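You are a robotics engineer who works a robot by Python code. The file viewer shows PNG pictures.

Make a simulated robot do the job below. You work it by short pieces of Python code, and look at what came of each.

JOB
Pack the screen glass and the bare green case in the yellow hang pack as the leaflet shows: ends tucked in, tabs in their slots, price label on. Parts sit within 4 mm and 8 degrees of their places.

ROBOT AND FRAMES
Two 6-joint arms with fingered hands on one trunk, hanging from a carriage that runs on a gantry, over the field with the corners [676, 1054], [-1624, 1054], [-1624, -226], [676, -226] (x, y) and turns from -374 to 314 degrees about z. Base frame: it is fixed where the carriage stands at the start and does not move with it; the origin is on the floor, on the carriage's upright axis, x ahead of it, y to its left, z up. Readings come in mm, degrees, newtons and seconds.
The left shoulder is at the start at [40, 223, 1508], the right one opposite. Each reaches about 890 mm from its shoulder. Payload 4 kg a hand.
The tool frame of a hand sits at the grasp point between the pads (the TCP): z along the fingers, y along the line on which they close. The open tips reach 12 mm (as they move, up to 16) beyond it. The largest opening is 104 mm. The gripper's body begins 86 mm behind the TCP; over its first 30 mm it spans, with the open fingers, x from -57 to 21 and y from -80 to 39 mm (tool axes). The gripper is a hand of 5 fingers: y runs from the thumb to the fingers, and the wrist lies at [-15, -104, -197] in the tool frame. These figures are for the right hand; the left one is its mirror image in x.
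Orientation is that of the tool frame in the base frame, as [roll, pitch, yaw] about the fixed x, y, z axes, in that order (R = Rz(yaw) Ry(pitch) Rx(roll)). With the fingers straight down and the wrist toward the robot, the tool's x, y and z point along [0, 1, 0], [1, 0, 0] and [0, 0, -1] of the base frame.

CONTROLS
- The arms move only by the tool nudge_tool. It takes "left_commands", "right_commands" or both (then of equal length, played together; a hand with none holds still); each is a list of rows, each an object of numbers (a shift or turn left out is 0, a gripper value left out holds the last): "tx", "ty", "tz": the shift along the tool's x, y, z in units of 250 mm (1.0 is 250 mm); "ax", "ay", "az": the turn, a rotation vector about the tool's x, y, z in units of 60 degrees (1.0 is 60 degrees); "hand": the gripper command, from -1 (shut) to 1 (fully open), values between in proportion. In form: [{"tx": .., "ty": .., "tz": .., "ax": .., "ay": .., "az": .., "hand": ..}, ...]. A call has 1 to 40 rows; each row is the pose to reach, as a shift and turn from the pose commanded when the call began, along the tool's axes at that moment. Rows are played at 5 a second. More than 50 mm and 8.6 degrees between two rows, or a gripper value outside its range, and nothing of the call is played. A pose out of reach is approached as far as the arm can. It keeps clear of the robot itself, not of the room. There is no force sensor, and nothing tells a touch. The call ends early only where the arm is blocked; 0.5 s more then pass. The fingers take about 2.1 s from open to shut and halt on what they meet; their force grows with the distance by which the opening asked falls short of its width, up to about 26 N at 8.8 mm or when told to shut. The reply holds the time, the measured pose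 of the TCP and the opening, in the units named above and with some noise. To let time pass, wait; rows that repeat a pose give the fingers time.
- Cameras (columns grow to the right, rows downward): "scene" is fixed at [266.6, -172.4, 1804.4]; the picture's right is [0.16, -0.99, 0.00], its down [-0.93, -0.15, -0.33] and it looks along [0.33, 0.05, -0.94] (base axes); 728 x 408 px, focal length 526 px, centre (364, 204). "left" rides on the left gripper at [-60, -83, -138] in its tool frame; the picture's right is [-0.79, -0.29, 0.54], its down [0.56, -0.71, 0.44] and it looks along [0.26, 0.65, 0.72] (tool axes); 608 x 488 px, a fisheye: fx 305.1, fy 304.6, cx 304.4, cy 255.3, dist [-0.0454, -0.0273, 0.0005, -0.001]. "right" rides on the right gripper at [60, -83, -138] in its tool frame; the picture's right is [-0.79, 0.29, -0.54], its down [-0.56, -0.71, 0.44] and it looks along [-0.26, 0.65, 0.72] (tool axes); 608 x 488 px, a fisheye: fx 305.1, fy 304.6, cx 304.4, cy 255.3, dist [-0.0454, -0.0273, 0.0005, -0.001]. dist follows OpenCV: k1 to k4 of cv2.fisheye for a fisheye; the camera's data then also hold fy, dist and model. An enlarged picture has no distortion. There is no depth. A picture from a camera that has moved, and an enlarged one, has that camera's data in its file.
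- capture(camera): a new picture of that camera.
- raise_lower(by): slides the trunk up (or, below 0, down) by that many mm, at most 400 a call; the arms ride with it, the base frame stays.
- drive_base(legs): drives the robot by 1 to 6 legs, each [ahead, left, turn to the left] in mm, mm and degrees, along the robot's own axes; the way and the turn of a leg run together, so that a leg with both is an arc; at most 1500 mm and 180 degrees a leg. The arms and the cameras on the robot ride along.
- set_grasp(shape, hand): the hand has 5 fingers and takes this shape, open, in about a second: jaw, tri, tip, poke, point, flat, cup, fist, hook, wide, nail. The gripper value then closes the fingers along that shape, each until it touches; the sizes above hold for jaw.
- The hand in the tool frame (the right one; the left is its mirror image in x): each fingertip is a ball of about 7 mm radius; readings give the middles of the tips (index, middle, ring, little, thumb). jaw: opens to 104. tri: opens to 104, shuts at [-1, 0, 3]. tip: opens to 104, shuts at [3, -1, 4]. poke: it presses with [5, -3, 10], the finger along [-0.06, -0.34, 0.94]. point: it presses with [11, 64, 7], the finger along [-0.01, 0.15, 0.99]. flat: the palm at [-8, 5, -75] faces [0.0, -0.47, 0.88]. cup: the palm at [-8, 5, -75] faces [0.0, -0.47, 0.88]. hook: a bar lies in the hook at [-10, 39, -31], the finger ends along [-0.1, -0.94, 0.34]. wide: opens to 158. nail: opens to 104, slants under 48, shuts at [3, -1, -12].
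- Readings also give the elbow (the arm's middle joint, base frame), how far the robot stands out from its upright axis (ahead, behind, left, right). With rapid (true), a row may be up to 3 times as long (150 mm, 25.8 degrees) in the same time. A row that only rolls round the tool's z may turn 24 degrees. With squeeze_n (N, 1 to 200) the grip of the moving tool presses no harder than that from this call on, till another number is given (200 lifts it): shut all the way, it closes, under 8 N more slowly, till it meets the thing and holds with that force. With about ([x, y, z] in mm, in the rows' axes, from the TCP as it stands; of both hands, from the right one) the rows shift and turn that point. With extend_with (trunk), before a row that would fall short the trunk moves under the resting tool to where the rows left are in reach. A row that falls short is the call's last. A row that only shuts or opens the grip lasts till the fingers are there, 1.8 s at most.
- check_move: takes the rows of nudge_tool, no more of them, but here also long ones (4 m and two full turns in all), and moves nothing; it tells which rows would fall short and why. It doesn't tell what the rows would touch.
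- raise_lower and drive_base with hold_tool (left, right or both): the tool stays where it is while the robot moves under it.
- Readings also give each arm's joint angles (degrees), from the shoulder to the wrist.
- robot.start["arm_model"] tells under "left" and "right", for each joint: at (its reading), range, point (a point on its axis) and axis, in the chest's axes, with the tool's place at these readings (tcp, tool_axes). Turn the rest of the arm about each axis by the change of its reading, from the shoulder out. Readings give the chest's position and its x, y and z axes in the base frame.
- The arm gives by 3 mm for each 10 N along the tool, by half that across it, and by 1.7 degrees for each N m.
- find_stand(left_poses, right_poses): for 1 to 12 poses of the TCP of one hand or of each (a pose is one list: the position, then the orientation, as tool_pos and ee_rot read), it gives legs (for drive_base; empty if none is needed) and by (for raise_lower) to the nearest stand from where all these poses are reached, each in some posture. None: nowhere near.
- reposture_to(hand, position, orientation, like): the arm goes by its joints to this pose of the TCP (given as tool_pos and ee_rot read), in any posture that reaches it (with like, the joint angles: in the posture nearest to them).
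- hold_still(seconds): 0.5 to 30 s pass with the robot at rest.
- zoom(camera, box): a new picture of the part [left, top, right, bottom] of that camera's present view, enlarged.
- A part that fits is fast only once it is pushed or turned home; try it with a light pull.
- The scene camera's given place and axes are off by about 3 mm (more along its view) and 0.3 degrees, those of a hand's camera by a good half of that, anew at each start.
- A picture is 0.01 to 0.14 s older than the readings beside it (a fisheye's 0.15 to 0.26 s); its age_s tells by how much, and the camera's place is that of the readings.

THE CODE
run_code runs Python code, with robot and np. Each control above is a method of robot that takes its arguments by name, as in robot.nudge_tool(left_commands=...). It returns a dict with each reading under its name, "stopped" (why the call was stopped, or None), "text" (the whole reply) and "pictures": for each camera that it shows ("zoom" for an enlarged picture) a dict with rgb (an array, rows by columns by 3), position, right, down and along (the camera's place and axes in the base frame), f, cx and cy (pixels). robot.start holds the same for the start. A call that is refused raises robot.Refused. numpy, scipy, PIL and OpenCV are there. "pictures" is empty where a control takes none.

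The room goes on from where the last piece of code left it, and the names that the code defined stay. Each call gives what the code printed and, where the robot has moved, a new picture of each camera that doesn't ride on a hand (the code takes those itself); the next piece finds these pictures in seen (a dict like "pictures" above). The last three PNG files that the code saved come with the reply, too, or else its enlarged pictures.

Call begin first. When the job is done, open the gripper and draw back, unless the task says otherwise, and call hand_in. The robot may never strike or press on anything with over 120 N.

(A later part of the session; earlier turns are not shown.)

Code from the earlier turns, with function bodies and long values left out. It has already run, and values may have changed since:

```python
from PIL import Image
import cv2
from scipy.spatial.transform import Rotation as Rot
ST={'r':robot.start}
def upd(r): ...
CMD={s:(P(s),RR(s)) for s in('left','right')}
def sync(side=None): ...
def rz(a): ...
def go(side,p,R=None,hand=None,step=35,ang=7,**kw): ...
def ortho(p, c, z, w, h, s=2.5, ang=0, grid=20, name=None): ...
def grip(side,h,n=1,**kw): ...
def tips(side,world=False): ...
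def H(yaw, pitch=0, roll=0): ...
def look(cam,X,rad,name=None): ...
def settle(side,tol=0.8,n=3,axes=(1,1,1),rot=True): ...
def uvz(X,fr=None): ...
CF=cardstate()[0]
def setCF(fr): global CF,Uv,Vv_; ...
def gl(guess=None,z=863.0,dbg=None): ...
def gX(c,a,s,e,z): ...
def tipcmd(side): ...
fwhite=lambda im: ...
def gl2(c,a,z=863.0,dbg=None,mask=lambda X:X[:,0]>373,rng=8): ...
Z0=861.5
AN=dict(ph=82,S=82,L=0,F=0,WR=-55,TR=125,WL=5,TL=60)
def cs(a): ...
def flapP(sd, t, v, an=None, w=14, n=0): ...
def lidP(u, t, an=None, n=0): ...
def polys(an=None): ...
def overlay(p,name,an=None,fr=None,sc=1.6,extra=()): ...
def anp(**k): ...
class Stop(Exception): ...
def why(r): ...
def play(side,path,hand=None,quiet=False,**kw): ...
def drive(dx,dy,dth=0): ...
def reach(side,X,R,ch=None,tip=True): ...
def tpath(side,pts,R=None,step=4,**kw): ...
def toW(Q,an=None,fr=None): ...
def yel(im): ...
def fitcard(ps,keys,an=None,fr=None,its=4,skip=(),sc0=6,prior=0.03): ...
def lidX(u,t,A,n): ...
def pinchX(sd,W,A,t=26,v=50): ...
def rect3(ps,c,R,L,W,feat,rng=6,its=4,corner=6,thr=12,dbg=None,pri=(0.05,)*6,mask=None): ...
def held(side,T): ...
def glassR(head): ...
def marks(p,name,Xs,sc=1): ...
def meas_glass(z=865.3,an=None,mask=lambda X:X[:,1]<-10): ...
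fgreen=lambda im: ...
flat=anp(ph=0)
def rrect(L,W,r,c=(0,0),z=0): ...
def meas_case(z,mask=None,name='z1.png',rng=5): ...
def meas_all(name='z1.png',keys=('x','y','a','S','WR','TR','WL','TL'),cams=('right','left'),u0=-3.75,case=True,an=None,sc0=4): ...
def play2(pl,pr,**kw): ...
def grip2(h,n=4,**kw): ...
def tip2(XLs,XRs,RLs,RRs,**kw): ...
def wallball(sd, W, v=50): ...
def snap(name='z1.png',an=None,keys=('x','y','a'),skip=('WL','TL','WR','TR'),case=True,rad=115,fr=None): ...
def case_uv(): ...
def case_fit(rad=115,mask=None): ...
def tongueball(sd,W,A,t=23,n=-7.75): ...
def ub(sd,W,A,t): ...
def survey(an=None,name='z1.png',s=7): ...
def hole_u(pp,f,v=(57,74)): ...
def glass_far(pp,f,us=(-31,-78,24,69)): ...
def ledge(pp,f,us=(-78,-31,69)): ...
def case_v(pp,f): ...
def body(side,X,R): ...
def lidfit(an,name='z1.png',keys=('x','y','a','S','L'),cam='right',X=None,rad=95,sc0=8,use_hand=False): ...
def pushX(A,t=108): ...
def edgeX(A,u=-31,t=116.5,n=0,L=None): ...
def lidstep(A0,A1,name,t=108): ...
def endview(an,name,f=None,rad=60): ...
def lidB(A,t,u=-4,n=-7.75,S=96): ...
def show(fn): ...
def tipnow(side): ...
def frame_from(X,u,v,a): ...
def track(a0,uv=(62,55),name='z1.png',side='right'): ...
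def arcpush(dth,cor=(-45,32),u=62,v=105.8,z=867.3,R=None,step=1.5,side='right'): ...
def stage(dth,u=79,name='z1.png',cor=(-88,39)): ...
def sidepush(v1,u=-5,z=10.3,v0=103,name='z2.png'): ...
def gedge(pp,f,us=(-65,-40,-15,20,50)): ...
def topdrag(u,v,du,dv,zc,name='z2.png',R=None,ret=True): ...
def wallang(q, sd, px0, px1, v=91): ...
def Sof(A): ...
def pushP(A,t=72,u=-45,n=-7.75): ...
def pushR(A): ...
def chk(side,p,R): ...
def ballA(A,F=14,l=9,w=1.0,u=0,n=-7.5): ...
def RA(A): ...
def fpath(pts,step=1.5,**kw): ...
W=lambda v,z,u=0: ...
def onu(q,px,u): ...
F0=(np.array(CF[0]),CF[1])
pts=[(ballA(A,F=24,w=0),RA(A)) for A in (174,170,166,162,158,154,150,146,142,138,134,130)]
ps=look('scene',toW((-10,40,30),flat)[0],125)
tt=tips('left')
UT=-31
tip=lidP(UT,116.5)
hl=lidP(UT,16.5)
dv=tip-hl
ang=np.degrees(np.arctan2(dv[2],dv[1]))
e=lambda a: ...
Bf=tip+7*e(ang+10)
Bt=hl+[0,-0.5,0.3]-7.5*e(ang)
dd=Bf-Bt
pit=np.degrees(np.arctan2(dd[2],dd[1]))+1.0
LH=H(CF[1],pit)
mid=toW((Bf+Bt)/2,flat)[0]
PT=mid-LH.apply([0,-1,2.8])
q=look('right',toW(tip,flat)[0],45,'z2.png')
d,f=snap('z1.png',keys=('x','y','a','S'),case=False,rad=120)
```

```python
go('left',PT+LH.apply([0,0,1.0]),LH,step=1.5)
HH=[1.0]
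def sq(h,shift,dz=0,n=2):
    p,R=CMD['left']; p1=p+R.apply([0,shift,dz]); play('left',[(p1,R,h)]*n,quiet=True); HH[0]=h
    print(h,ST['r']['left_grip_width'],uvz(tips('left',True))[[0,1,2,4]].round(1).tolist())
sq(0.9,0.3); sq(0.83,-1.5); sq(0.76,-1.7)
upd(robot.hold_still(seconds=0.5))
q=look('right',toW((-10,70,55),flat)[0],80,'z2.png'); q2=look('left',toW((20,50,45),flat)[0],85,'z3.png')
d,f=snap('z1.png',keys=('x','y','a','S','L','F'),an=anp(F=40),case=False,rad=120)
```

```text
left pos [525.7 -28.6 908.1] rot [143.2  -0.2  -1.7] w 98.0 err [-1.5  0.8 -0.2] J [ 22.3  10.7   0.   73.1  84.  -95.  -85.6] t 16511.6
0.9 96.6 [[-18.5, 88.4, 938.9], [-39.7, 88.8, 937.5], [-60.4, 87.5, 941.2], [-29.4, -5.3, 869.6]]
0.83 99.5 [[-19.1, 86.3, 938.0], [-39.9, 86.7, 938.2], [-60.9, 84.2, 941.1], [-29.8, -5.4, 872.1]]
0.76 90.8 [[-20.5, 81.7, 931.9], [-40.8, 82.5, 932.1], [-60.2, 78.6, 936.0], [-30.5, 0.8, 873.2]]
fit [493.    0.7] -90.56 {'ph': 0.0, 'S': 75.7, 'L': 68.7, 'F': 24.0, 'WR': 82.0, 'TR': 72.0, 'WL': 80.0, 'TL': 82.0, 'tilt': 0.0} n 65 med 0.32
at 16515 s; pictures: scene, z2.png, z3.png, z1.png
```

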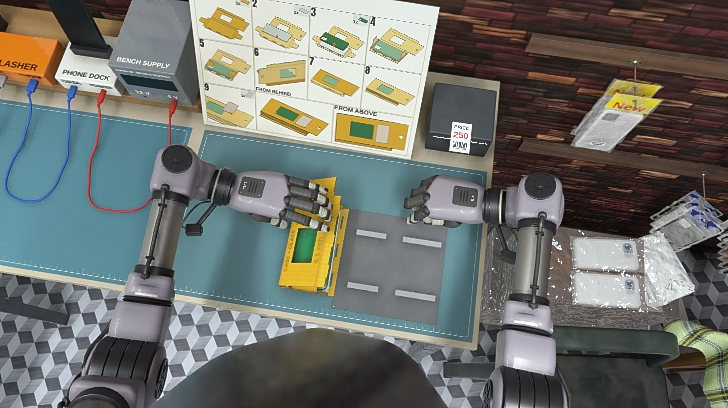

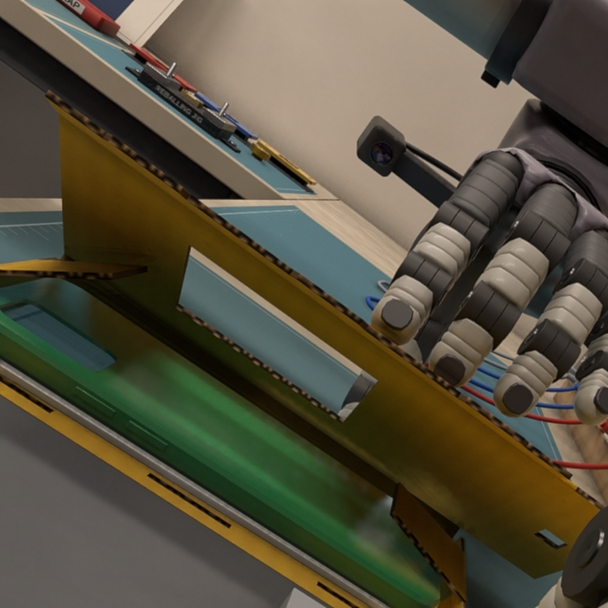

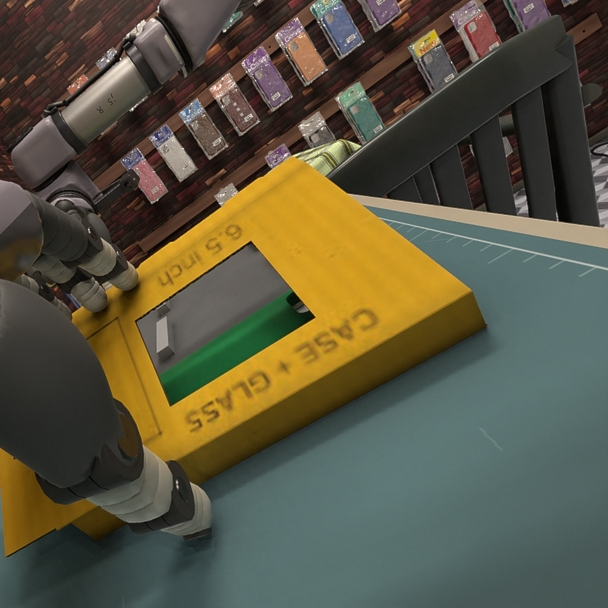

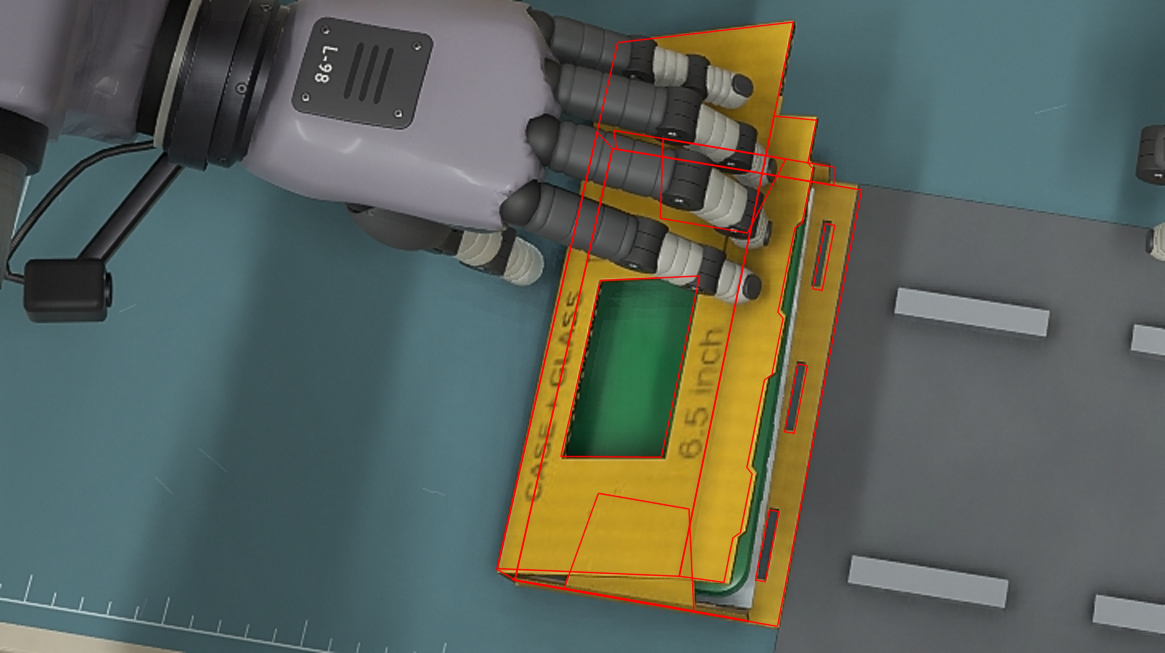

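```python
p,R=CMD['left']; go('left',p-R.apply([0,0,50]),R,step=2)
grip('left',1.0,2)
go('left',CMD['left'][0]+[0,100,25],H(-90,30),step=12)
upd(robot.hold_still(seconds=1.5))
def meas2(an,name='z1.png',fr=None,keys=('x','y','a','S','L','F')):
    ps=look('scene',toW((-10,40,30),flat,fr)[0],125)
    d,f=fitcard([ps],list(keys),an=an,fr=fr,skip=('WL','TL','WR','TR')); overlay(ps,name,d,f); return d,f
def contents(f,name='z3.png',s=7):
    pp=look('scene',toW((-4,70,8),flat,f)[0],100)
    O=toW((-4,75,3),flat,f)[0]; im=ortho(pp,O,864.5,180,60,s,ang=f[1],grid=0).copy()
    def px(u,v): return (int(round((u+4+90)*s)),int(round((30-(v-75))*s)))
    for u in range(-90,87,5): cv2.line(im,px(u,103),px(u,104 if u%10 else 105),(255,255,255),1); (u%10==0) and cv2.putText(im,str(u),(px(u,0)[0]-8,24),0,0.35,(255,255,255),1)
    cv2.rectangle(im,px(-82,88.5),px(74.5,11),(255,0,255),1)
    Image.fromarray(im).save(name); print('hole_u',hole_u(pp,f),'ledge',ledge(pp,f)); return pp
setCF(f); d,f=meas2(anp(S=70,L=70,F=22)); setCF(f); AN.update(d); pp=contents(f)
q=look('right',toW((0,60,25),flat)[0],100,'z2.png')
```

```text
left pos [527.4   3.3 945.8] rot [143.3  -0.1  -1.8] w 92.3 err [-0.8  0.5 -0.8] J [ 22.2  15.7   0.   78.7  89.5 -96.5 -80.2] t 16520.2
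left pos [527.2 102.5 967.1] rot [150.1  -0.4   0. ] w 96.2 err [-1.  -0.3 -4.5] J [ 22.8  27.7   0.   80.3  94.4 -98.4 -78.6] t 16527.9
fit [492.5   4.2] -89.88 {'ph': 0.0, 'S': 80.3, 'L': 58.9, 'F': 18.3, 'WR': 82.0, 'TR': 72.0, 'WL': 80.0, 'TL': 82.0, 'tilt': 0.0} n 77 med 0.17
hole_u 30.5 ledge [np.float64(85.0), np.float64(86.6), np.float64(89.8)]
at 16532 s; pictures: scene, z1.png, z3.png, z2.png
```

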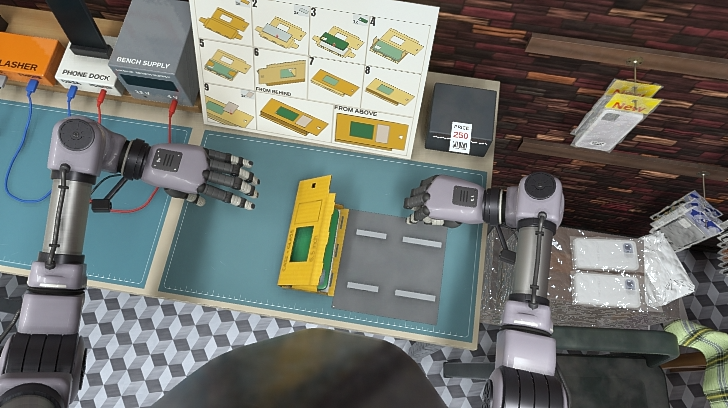

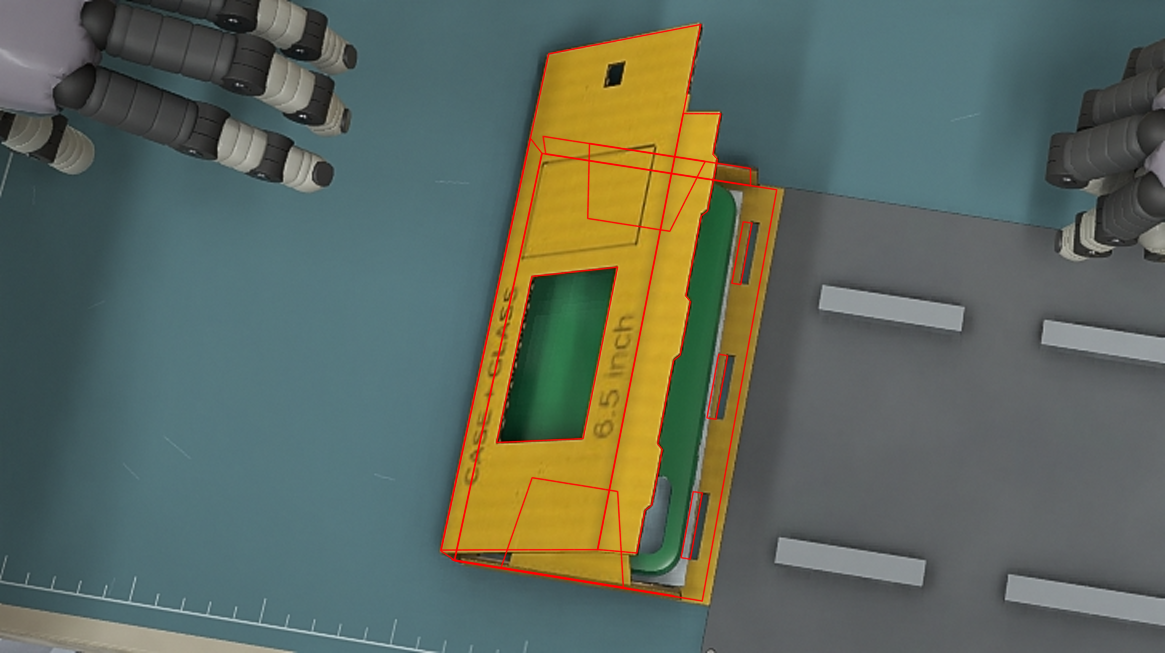

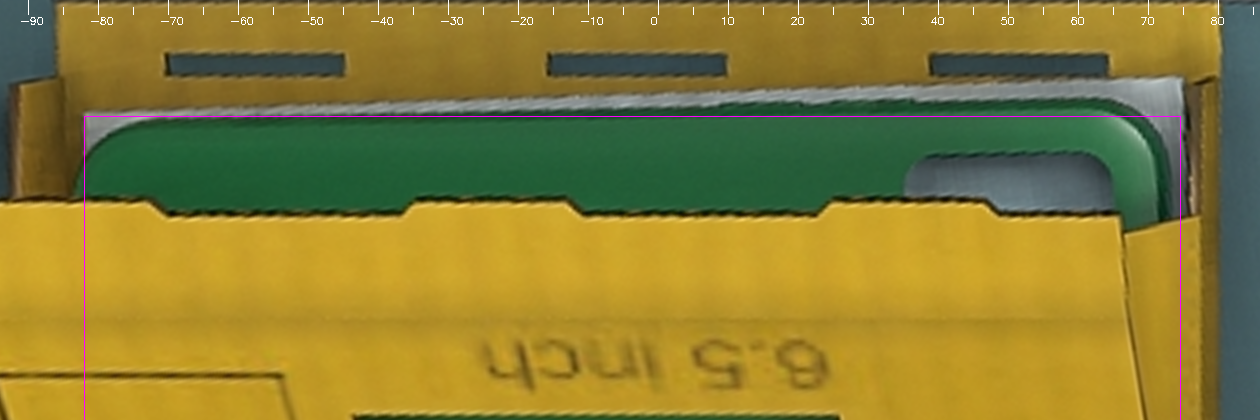

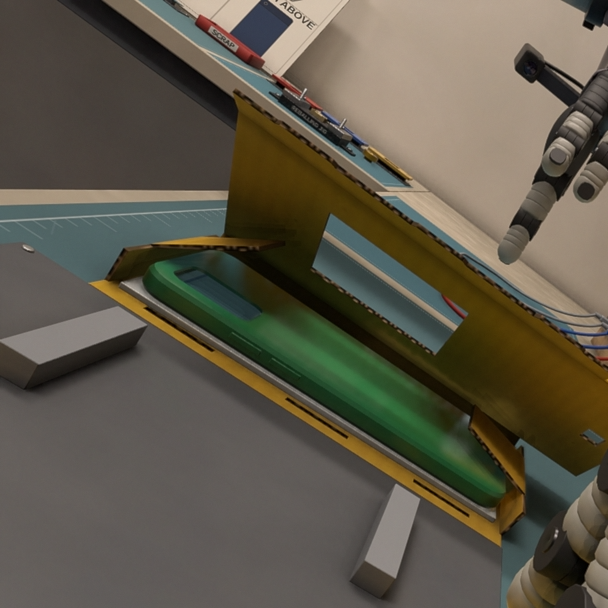

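```python
def meas2(an,name='z1.png',fr=None,keys=('S','L','F'),hand=True):
    ps=look('scene',toW((-10,40,30),flat,fr)[0],125)
    d,f=fitcard([ps],['x','y','a'],an=an,fr=fr,skip=('WL','TL','WR','TR','S','L','F','win'),sc0=5)
    qs=[look('right',toW((0,60,40),flat,f)[0],115)] if hand else []
    d,f=fitcard([ps],list(keys),an=an,fr=f,skip=('WL','TL','WR','TR'))
    overlay(ps,name,d,f)
    for q in qs: overlay(q,'z2.png',d,f,sc=1.5)
    meas2.ps=ps; meas2.qs=qs
    return d,f
d,f=meas2(anp(S=70,L=68,F=22),fr=(np.array([492.3,1.0]),-90.0)); setCF(f); AN.update(d)
```

```text
fit [492.   -0.1] -89.93 {'ph': 0.0, 'S': 70.0, 'L': 68.0, 'F': 22.0, 'WR': 82.0, 'TR': 72.0, 'WL': 80.0, 'TL': 82.0, 'tilt': 0.0} n 18 med 0.07
fit [492.   -0.1] -89.93 {'ph': 0.0, 'S': 63.8, 'L': 73.8, 'F': 37.6, 'WR': 82.0, 'TR': 72.0, 'WL': 80.0, 'TL': 82.0, 'tilt': 0.0} n 70 med 0.19
at 16536 s; pictures: z1.png, z2.png
```

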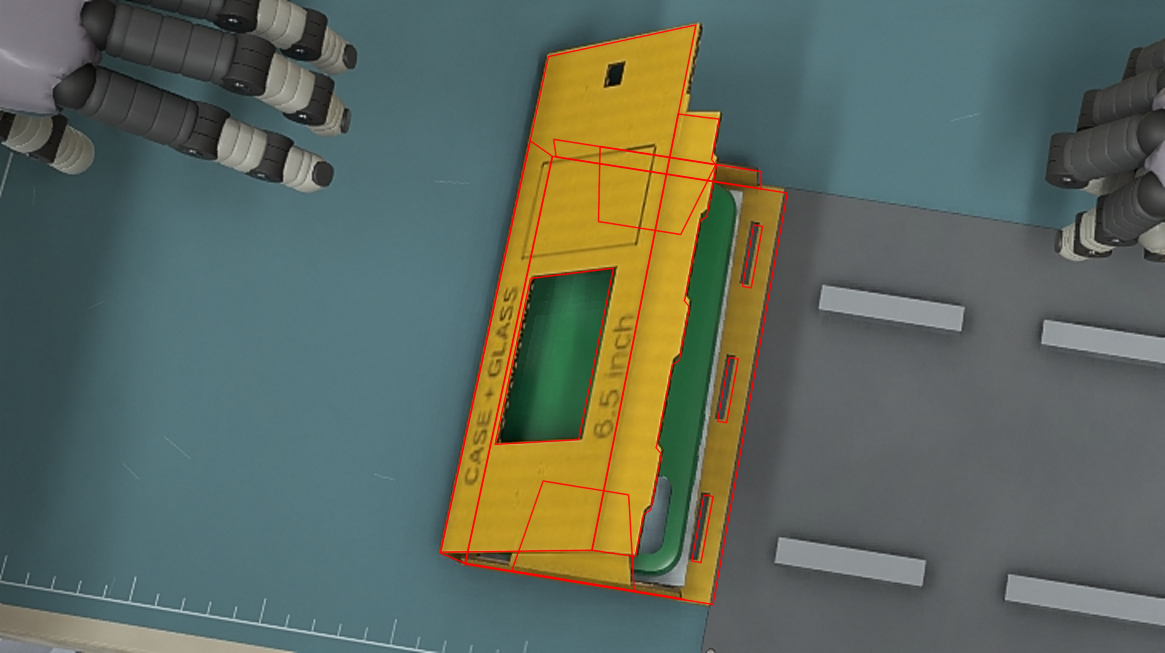

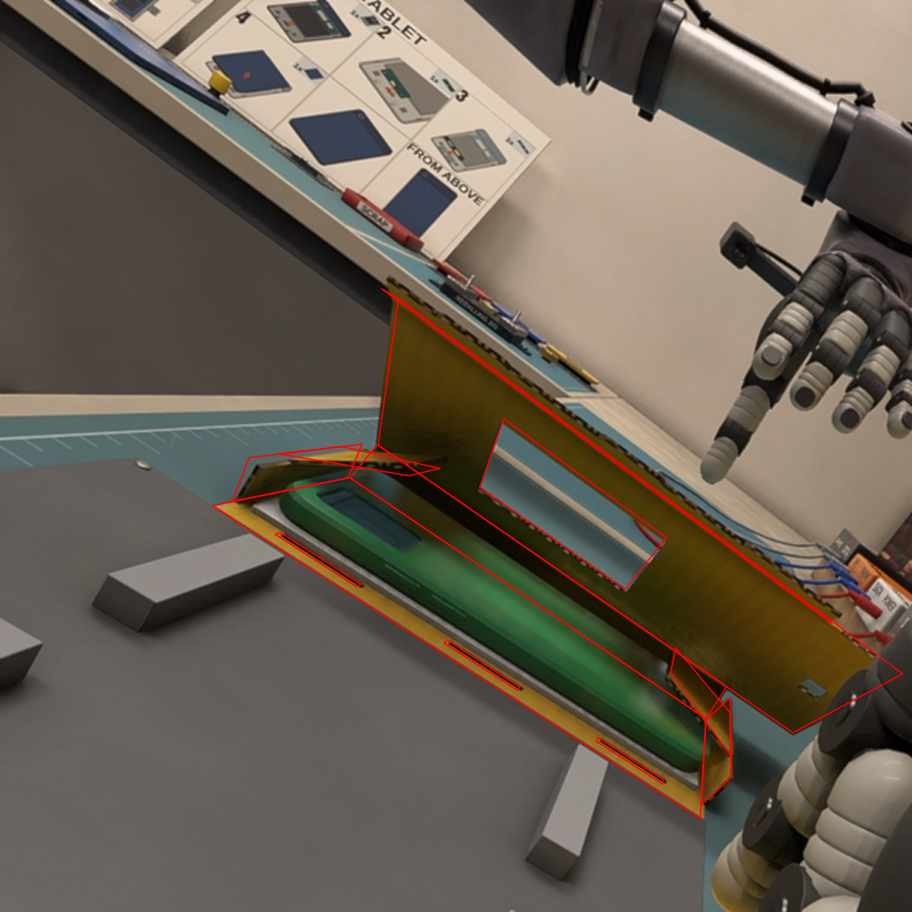

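```python
f=(np.array([492.1,0.7]),-89.93)
d,f=fitcard([meas2.ps]+meas2.qs,['S','L','F'],an=anp(S=67,L=71,F=22),fr=f,skip=('WL','TL','WR','TR')); setCF(f); AN.update(d)
overlay(meas2.qs[0],'z1.png',d,f,sc=1.5)
UT=-31
tip=lidP(UT,116.5); hl=lidP(UT,16.5); dv=tip-hl; ang=np.degrees(np.arctan2(dv[2],dv[1])); print(tip,hl,ang)
Bf=tip+7*e(ang)+4.0*e(ang-90); Bt=hl+[0,-0.5,0.3]-7.5*e(ang); dd=Bf-Bt; pit=np.degrees(np.arctan2(dd[2],dd[1]))+1.0; print(Bf,Bt,np.linalg.norm(dd),pit)
for r in (-5,5):
    R=H(CF[1],pit,r); print(r,(R.apply(tips('left'))@toW(e(ang+90),flat)[0].__sub__(toW([0,0,0],flat)[0])).round(1))
```

```text
fit [492.1   0.7] -89.93 {'ph': 0.0, 'S': 67.2, 'L': 71.3, 'F': 22.8, 'WR': 82.0, 'TR': 72.0, 'WL': 80.0, 'TL': 82.0, 'tilt': 0.0} n 154 med 0.52
[-31.   78.5  76.2] [-31.    0.6  15.2] 38.04217785865949
[-31.   86.5  77.4] [-31.   -5.8  10.9] 113.77073064976226 36.75298157857893
-5 [-2.9 -5.5 -3.7 11.  -0.1]
5 [-4.8 -3.8  1.6 20.6 -0. ]
at 16536 s; pictures: z1.png
```

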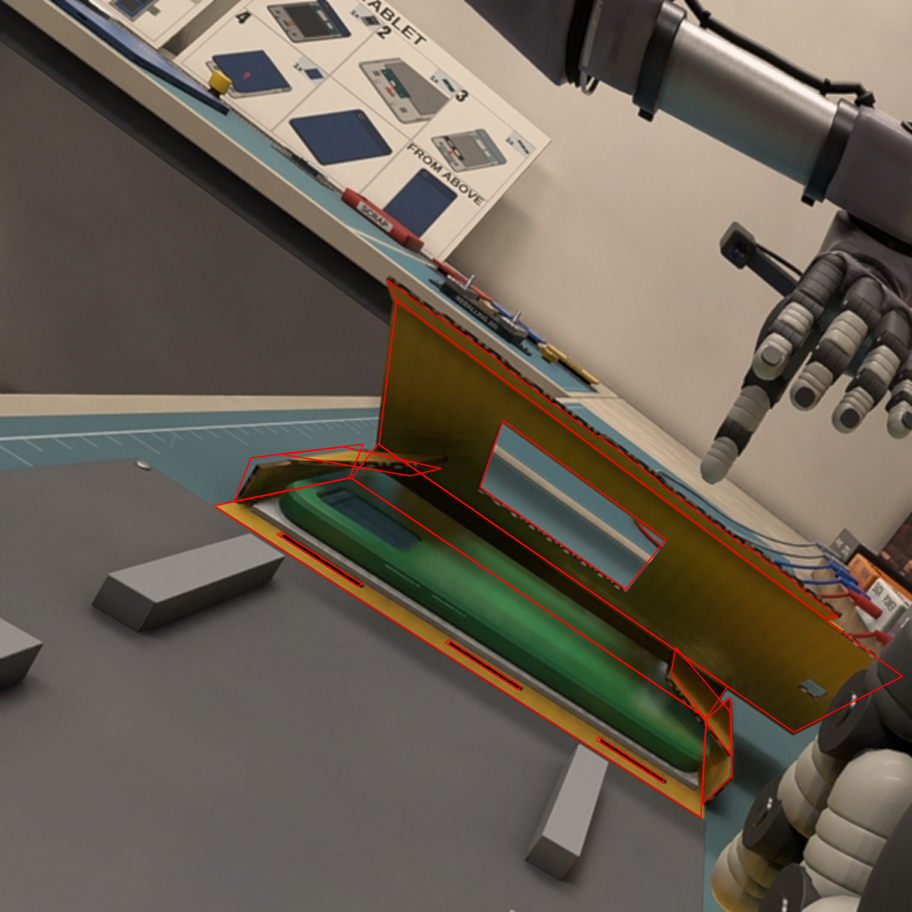

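```python
LH=H(CF[1],pit+0.3,-5)
PT=toW(Bt-0.7*e(ang),flat)[0]-LH.apply([0,-60.2,1.0]); print(reach('left',PT,LH,tip=False), uvz(LH.apply(tips('left'))+PT).round(1).tolist())
go('left',PT-LH.apply([0,0,45]),LH,step=10); go('left',PT-LH.apply([0,0,16]),LH,step=4); settle('left',tol=0.6); go('left',PT,LH,step=1.2); settle('left',tol=0.6)
upd(robot.hold_still(seconds=0.5)); print(uvz(tips('left',True)).round(1).tolist())
q=look('right',toW(tip,flat)[0],45,'z2.png'); q2=look('left',toW((-15,40,45),flat)[0],85,'z3.png')
d,f=snap('z1.png',keys=('S',),case=False,rad=120)
```

```text
([24, 9, 0, 70, 83, -97, -83], 0.0) [[-20.2, 87.8, 942.2], [-40.7, 90.8, 941.4], [-61.7, 89.8, 942.8], [-87.3, 78.0, 952.2], [-31.2, -6.3, 871.5]]
left pos [526.2 -14.3 942.7] rot [143.1   3.9  -2.6] w 96.2 err [-0.9 -1.  -2.1] J [ 23.3  13.3   0.   77.   87.4 -98.1 -77.2] t 16540.4
left pos [525.  -30.2 920.7] rot [143.1   3.9  -2.6] w 96.2 err [ 0.4  0.5 -1. ] J [ 23.6  10.6   0.   73.1  84.4 -97.2 -80.8] t 16542.3
left pos [521.8 -43.1 909.4] rot [142.7   3.8  -3.1] w 101.9 err [-1.4 -2.8  0.4] J [ 23.6   9.    0.   71.1  83.1 -97.  -82.9] t 16546.9
[[-19.8, 88.0, 941.4], [-40.3, 91.0, 940.6], [-61.3, 90.0, 942.1], [-86.9, 78.3, 951.6], [-31.2, -4.7, 871.3]]
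fit [492.1   0.7] -89.93 {'ph': 0.0, 'S': 69.0, 'L': 71.3, 'F': 22.8, 'WR': 82.0, 'TR': 72.0, 'WL': 80.0, 'TL': 82.0, 'tilt': 0.0} n 48 med 0.23
at 16551 s; pictures: scene, z2.png, z3.png, z1.png
```

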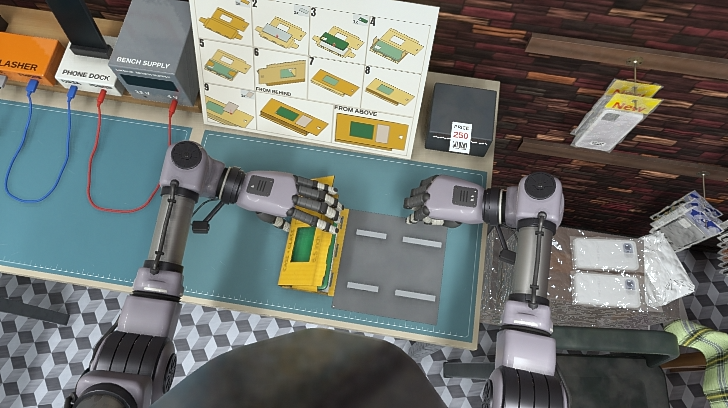

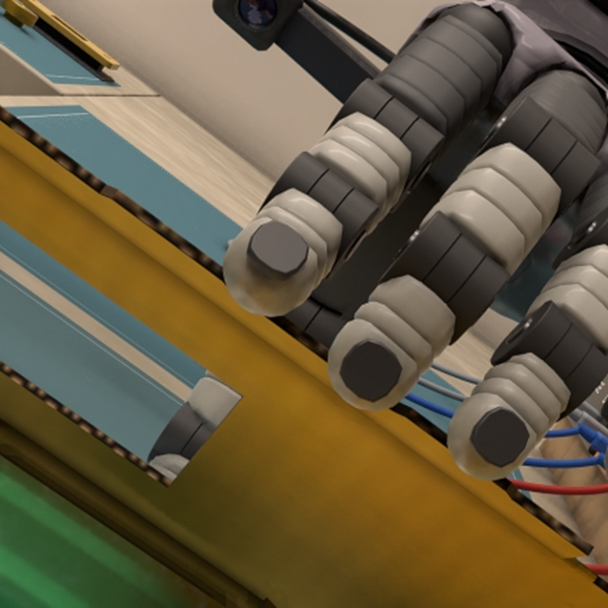

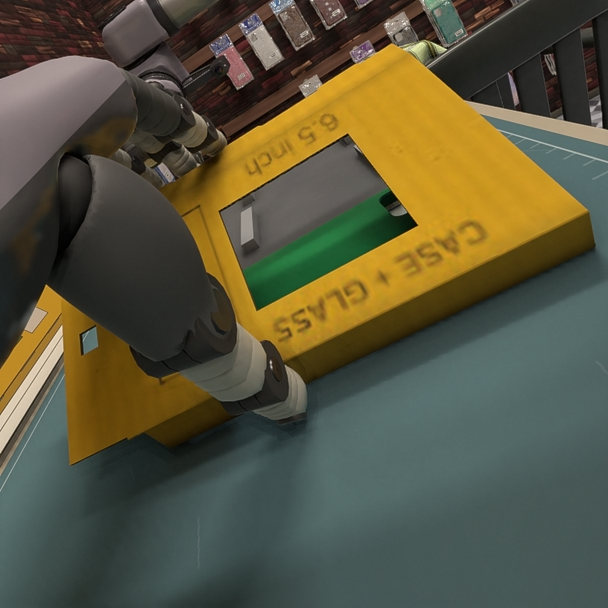

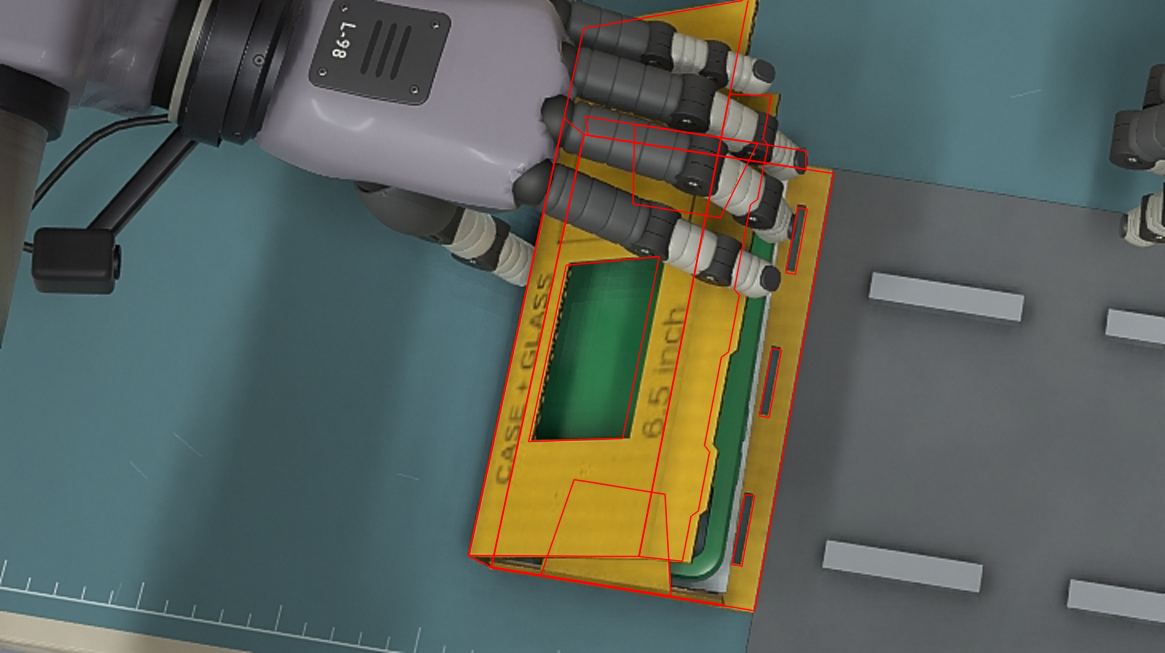

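```python
def lidnow(an,keys=('S','L'),name='z1.png'):
    ps=look('scene',toW((10,40,30),flat)[0],100); q=look('right',toW((35,60,45),flat)[0],70)
    d,f=fitcard([ps,q],list(keys),an=an,fr=CF,skip=('WL','TL','WR','TR'),sc0=4); overlay(q,name,d,f,sc=1.3); lidnow.ps=ps; return d
d=lidnow(anp(S=72,L=71.3))
def relfing(d):
    tip=lidP(UT,116.5,d); hl=lidP(UT,16.5,d); dv=tip-hl; ang=np.degrees(np.arctan2(dv[2],dv[1]))
    T=uvz(tips('left',True))-[0,0,Z0]
    print('ang',round(ang,1),'fingers along/outward',[(round((t-tip)@e(ang),1),round((t-tip)@e(ang+90),1)) for t in T[:3]],'thumb',round((T[4]-hl)@e(ang),1),round((T[4]-hl)@e(ang+90),1))
relfing(d)
def pivot(dp,step=0.7):
    p,R=CMD['left']; th=p+R.apply(tips('left')[4]); ax=rz(CF[1]).apply([0,-1,0]); n=int(abs(dp)/step)+1
    path=[]
    for k in range(1,n+1):
        Q=Rot.from_rotvec(ax*np.radians(dp*k/n)); path.append((th+Q.apply(p-th),Q*R))
    play('left',path,quiet=True)
pivot(-3.5); upd(robot.hold_still(seconds=0.5))
d=lidnow(d); relfing(d)
q=look('right',toW(tip,flat)[0],45,'z2.png')
```

```text
fit [492.1   0.7] -89.93 {'ph': 0.0, 'S': 70.5, 'L': 70.8, 'F': 22.8, 'WR': 82.0, 'TR': 72.0, 'WL': 80.0, 'TL': 82.0, 'tilt': 0.0} n 70 med 0.17
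ang 35.3 fingers along/outward [(np.float64(8.8), np.float64(2.6)), (np.float64(10.8), np.float64(0.2)), (np.float64(10.9), np.float64(2.0))] thumb -8.3 -1.2
fit [492.1   0.7] -89.93 {'ph': 0.0, 'S': 73.1, 'L': 73.3, 'F': 22.8, 'WR': 82.0, 'TR': 72.0, 'WL': 80.0, 'TL': 82.0, 'tilt': 0.0} n 66 med 0.6
ang 30.2 fingers along/outward [(np.float64(11.4), np.float64(5.2)), (np.float64(11.3), np.float64(3.9)), (np.float64(10.4), np.float64(4.7))] thumb -6.2 -0.1
at 16559 s; pictures: scene, z1.png, z2.png
```

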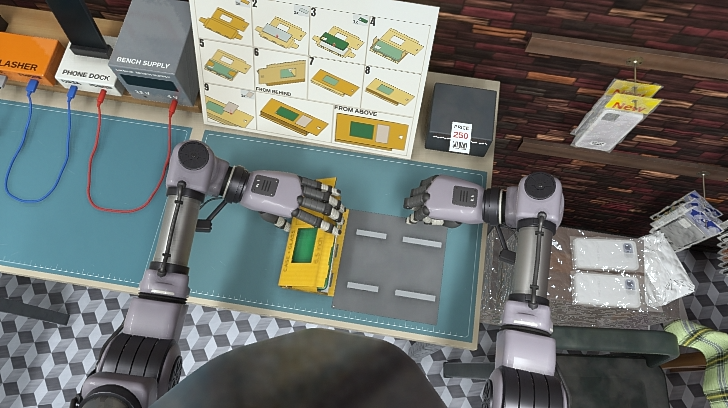

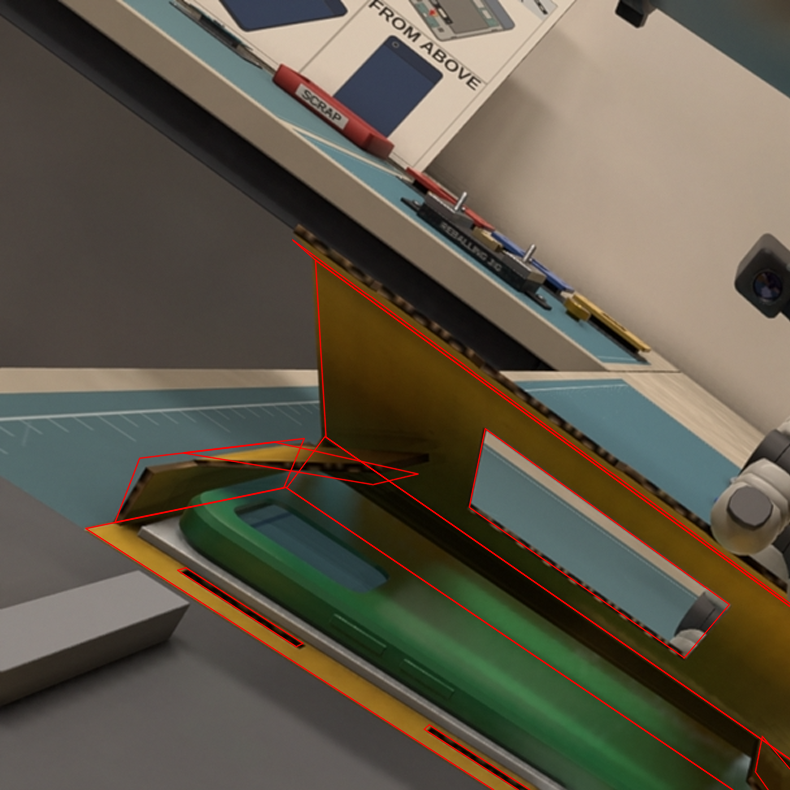

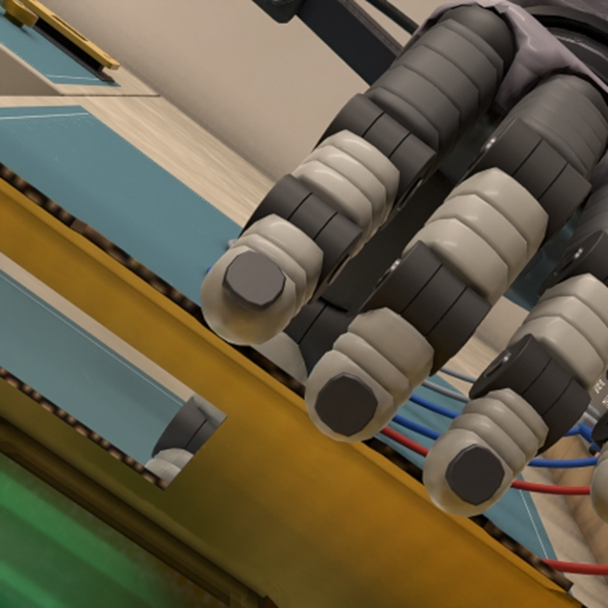

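```python
p,R=CMD['left']; go('left',p+R.apply([0,-2.5,0]),R,step=0.8); upd(robot.hold_still(seconds=1.0))
d=lidnow(anp(S=69,L=72,F=20),keys=('S','L','F')); relfing(d)
q=look('right',toW(tip,flat)[0],45,'z2.png'); q2=look('left',toW((-25,80,70),flat)[0],35,'z3.png')
```

```text
left pos [524.1 -42.  903.9] rot [146.3   4.3  -3.1] w 92.3 err [ 0.9 -1.6 -0.9] J [ 23.8   8.    0.   72.2  78.7 -97.5 -81.5] t 16561.9
fit [492.1   0.7] -89.93 {'ph': 0.0, 'S': 71.1, 'L': 76.1, 'F': 18.8, 'WR': 82.0, 'TR': 72.0, 'WL': 80.0, 'TL': 82.0, 'tilt': 0.0} n 93 med 0.36
ang 29.9 fingers along/outward [(np.float64(8.9), np.float64(3.8)), (np.float64(8.9), np.float64(2.5)), (np.float64(8.8), np.float64(4.0))] thumb -8.3 -2.1
at 16566 s; pictures: scene, z1.png, z2.png, z3.png
```

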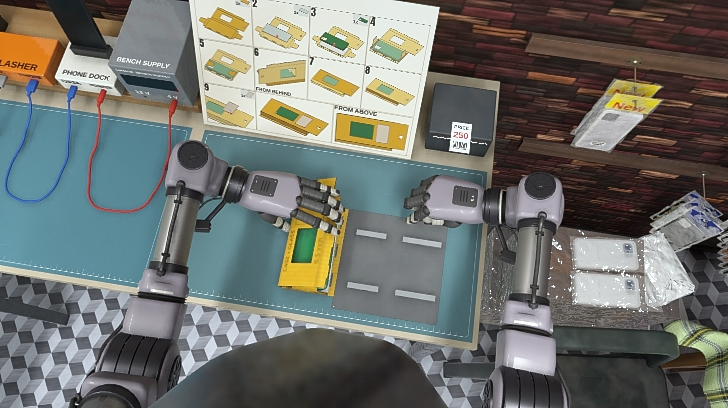

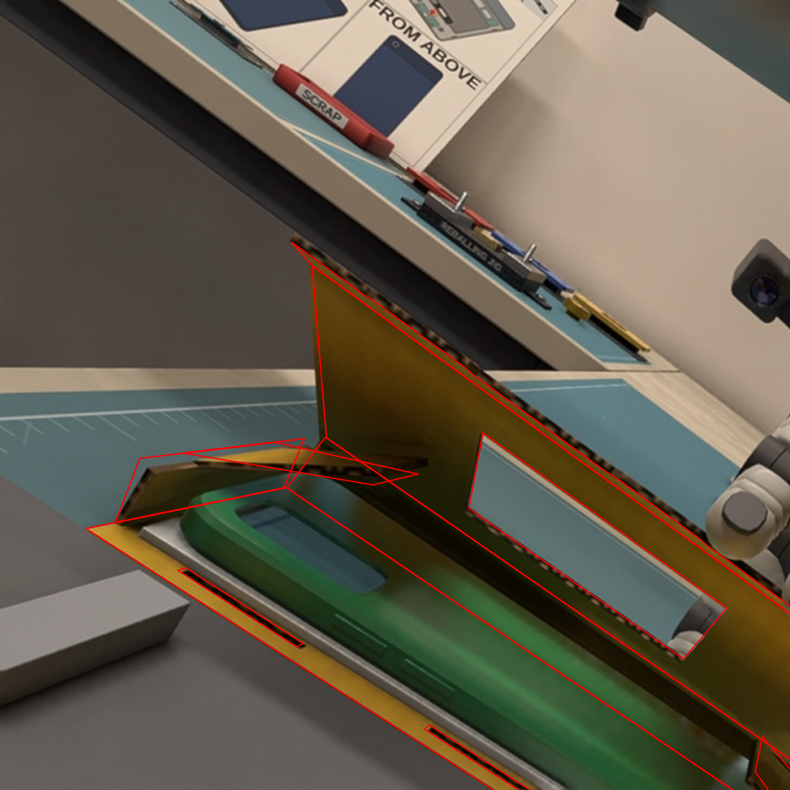

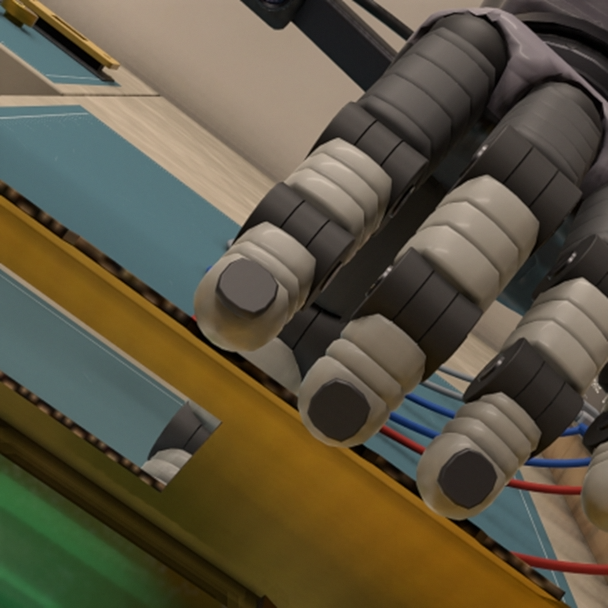

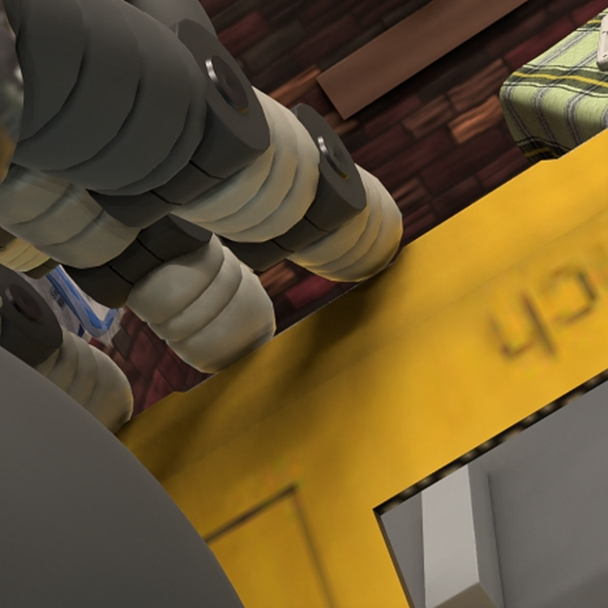

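```python
p,R=CMD['left']; go('left',p-R.apply([0,0,25]),R,step=1.5); go('left',p-R.apply([0,0,60]),R,step=6)
go('left',CMD['left'][0]+[0,110,35],H(-90,30),step=12)
upd(robot.set_grasp(shape='wide',hand='left')); sync('left')
for h in (1.0,0.7,0.5,0.4,0.3,0.2,0.1,0.0):
    grip('left',h,4); print(h,ST['r']['left_grip_width'],tips('left').round(1).tolist())
grip('left',0.55,4)
d,f=meas2(anp(S=67,L=71,F=20)); 
```

```text
left pos [525.8 -27.6 923. ] rot [146.3   4.3  -3. ] w 101.9 err [ 0.4 -1.  -2.5] J [ 23.9  10.    0.   75.2  81.  -98.6 -78.4] t 16571.5
left pos [528.9  -8.  953.5] rot [146.5   4.3  -3. ] w 101.9 err [ 0.5 -0.6 -1.1] J [ 24.2  13.3   0.   79.4  84.8 -99.9 -74.1] t 16573.1
left pos [528.4 101.2 988.1] rot [149.9  -0.1  -0.3] w 101.9 err [-0.  -1.4 -1.5] J [ 23.5  28.6   0.   82.3  96.  -99.  -75.6] t 16575.5
1.0 157.0 [[-14.0, 84.7, -17.3], [10.0, 86.3, -15.7], [34.4, 85.2, -20.5], [60.1, 75.5, -37.2], [0.3, -85.4, -12.9]]
0.7 133.8 [[-11.8, 68.9, -4.7], [10.1, 71.7, -5.5], [32.6, 73.6, -8.9], [57.9, 68.8, -29.2], [-0.3, -67.6, -1.8]]
0.5 119.5 [[-11.8, 65.9, -1.2], [10.0, 66.8, -0.5], [31.9, 65.0, -4.3], [56.8, 61.2, -21.6], [0.0, -66.8, -3.6]]
0.4 110.3 [[-10.2, 61.8, 0.4], [10.1, 62.0, 2.3], [31.1, 61.9, -1.5], [56.0, 57.6, -21.4], [-1.1, -62.3, 0.7]]
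0.3 103.9 [[-11.0, 58.0, 3.0], [9.7, 58.7, 3.6], [31.0, 57.9, 0.0], [54.5, 53.6, -18.2], [-0.1, -59.3, 2.3]]
0.2 102.0 [[-9.8, 50.5, 5.6], [9.7, 53.7, 3.6], [31.0, 55.3, 0.2], [53.9, 50.1, -15.9], [0.1, -55.0, 2.9]]
0.1 85.4 [[-9.2, 50.2, 4.5], [9.9, 51.2, 4.3], [30.4, 51.1, 0.6], [53.1, 47.1, -13.8], [-0.2, -51.4, 2.8]]
0.0 80.2 [[-10.1, 45.7, 4.5], [10.2, 47.1, 4.7], [30.1, 46.8, 0.3], [51.3, 42.2, -11.4], [0.0, -47.6, 3.2]]
fit [491.3   1.9] -89.66 {'ph': 0.0, 'S': 67.0, 'L': 71.0, 'F': 20.0, 'WR': 82.0, 'TR': 72.0, 'WL': 80.0, 'TL': 82.0, 'tilt': 0.0} n 18 med 0.09
fit [491.3   1.9] -89.66 {'ph': 0.0, 'S': 71.3, 'L': 69.2, 'F': 30.0, 'WR': 82.0, 'TR': 72.0, 'WL': 80.0, 'TL': 82.0, 'tilt': 0.0} n 73 med 0.18
at 16592 s; pictures: scene, z1.png, z2.png
```

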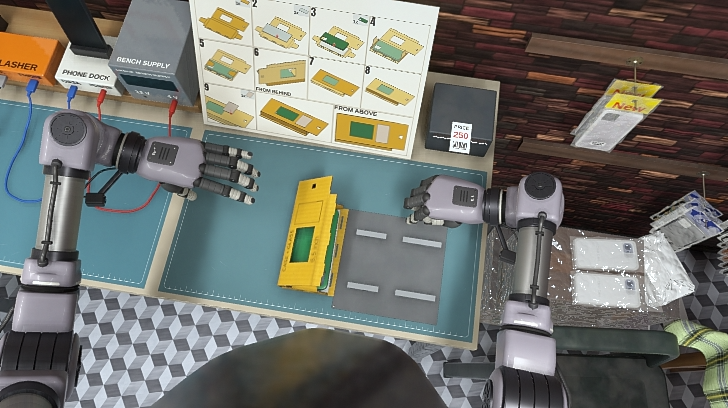

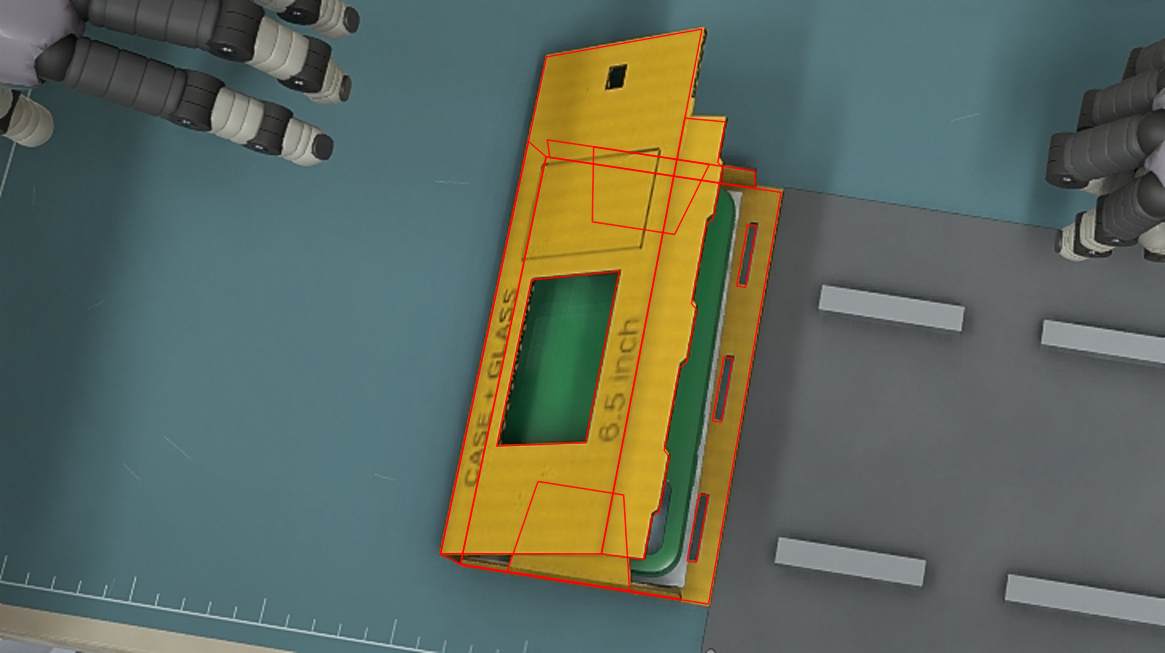

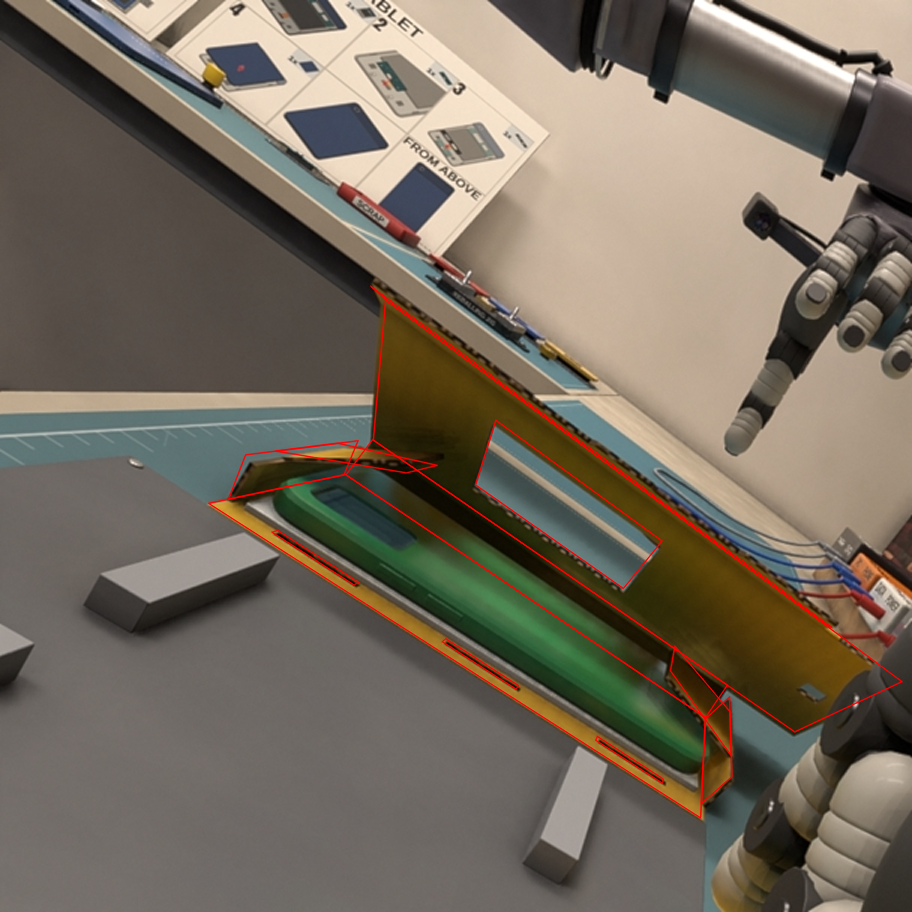

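```python
f=(np.array([491.4,1.6]),-89.7)
d,f=fitcard([meas2.ps]+meas2.qs,['S','L','F'],an=anp(S=70,L=70,F=22),fr=f,skip=('WL','TL','WR','TR')); setCF(f); AN.update(d)
tip=lidP(UT,116.5); hl=lidP(UT,16.5); dv=tip-hl; ang=np.degrees(np.arctan2(dv[2],dv[1]))
Bf=tip+10*e(ang)+5.0*e(ang-90); Bt=hl-8.5*e(ang)+0.5*e(ang+90); dd=Bf-Bt; pit=np.degrees(np.arctan2(dd[2],dd[1]))+0.8; print(Bf,Bt,np.linalg.norm(dd),pit)
LH=H(CF[1],pit,-5)
PT=toW(Bt-1.5*e(ang),flat)[0]-LH.apply([0,-59.5,2.0]); print(reach('left',PT,LH,tip=False), uvz(LH.apply(tips('left'))+PT).round(1).tolist())
go('left',PT-LH.apply([0,0,45]),LH,step=10); go('left',PT-LH.apply([0,0,14]),LH,step=4); settle('left',tol=0.6); go('left',PT,LH,step=1.5); settle('left',tol=0.6)
sq(0.45,0); sq(0.38,0)
upd(robot.hold_still(seconds=0.5))
d=lidnow(anp(),keys=('S','L','F')); relfing(d)
q=look('right',toW(tip,flat)[0],45,'z2.png'); q2=look('left',toW((-25,80,70),flat)[0],35,'z3.png')
```

```text
fit [491.4   1.6] -89.7 {'ph': 0.0, 'S': 69.9, 'L': 71.4, 'F': 20.8, 'WR': 82.0, 'TR': 72.0, 'WL': 80.0, 'TL': 82.0, 'tilt': 0.0} n 167 med 0.48
[-31.   93.   74.9] [-31.   -5.9  11. ] 117.77304576497671 33.68625916615755
([23, 8, 0, 73, 79, -97, -81], 0.0) [[-19.7, 96.7, 946.8], [-41.7, 98.3, 944.4], [-62.8, 97.4, 946.0], [-90.4, 83.1, 957.2], [-31.4, -17.7, 871.7]]
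left pos [529.8 -15.3 943.5] rot [146.    3.9  -2.4] w 122.1 err [ 3.2 -0.6 -0. ] J [ 23.8  12.3   0.   78.4  83.7 -98.8 -75.6] t 16594.5
left pos [524.9 -31.8 918. ] rot [146.    3.9  -2.4] w 122.1 err [0.9 0.  0.1] J [ 23.3   9.7   0.   75.2  80.8 -97.7 -79.2] t 16596.4
left pos [522.  -39.8 905.7] rot [146.1   3.9  -2.4] w 122.1 err [-0.8 -0.3 -0.5] J [ 22.9   8.4   0.   73.5  79.3 -96.9 -81.2] t 16600.5
0.45 112.6 [[-20.2, 92.0, 940.6], [-40.5, 95.3, 940.0], [-62.7, 94.6, 941.1], [-30.4, -10.8, 871.7]]
0.38 110.8 [[-19.4, 90.7, 937.7], [-39.6, 95.1, 938.4], [-60.8, 93.0, 937.8], [-29.8, -7.5, 872.5]]
fit [491.4   1.6] -89.7 {'ph': 0.0, 'S': 70.2, 'L': 71.8, 'F': 19.2, 'WR': 82.0, 'TR': 72.0, 'WL': 80.0, 'TL': 82.0, 'tilt': 0.0} n 91 med 0.21
ang 35.1 fingers along/outward [(np.float64(11.0), np.float64(-1.1)), (np.float64(11.6), np.float64(-3.7)), (np.float64(10.3), np.float64(-2.8))] thumb -15.3 2.0
at 16604 s; pictures: scene, z1.png, z2.png, z3.png
```

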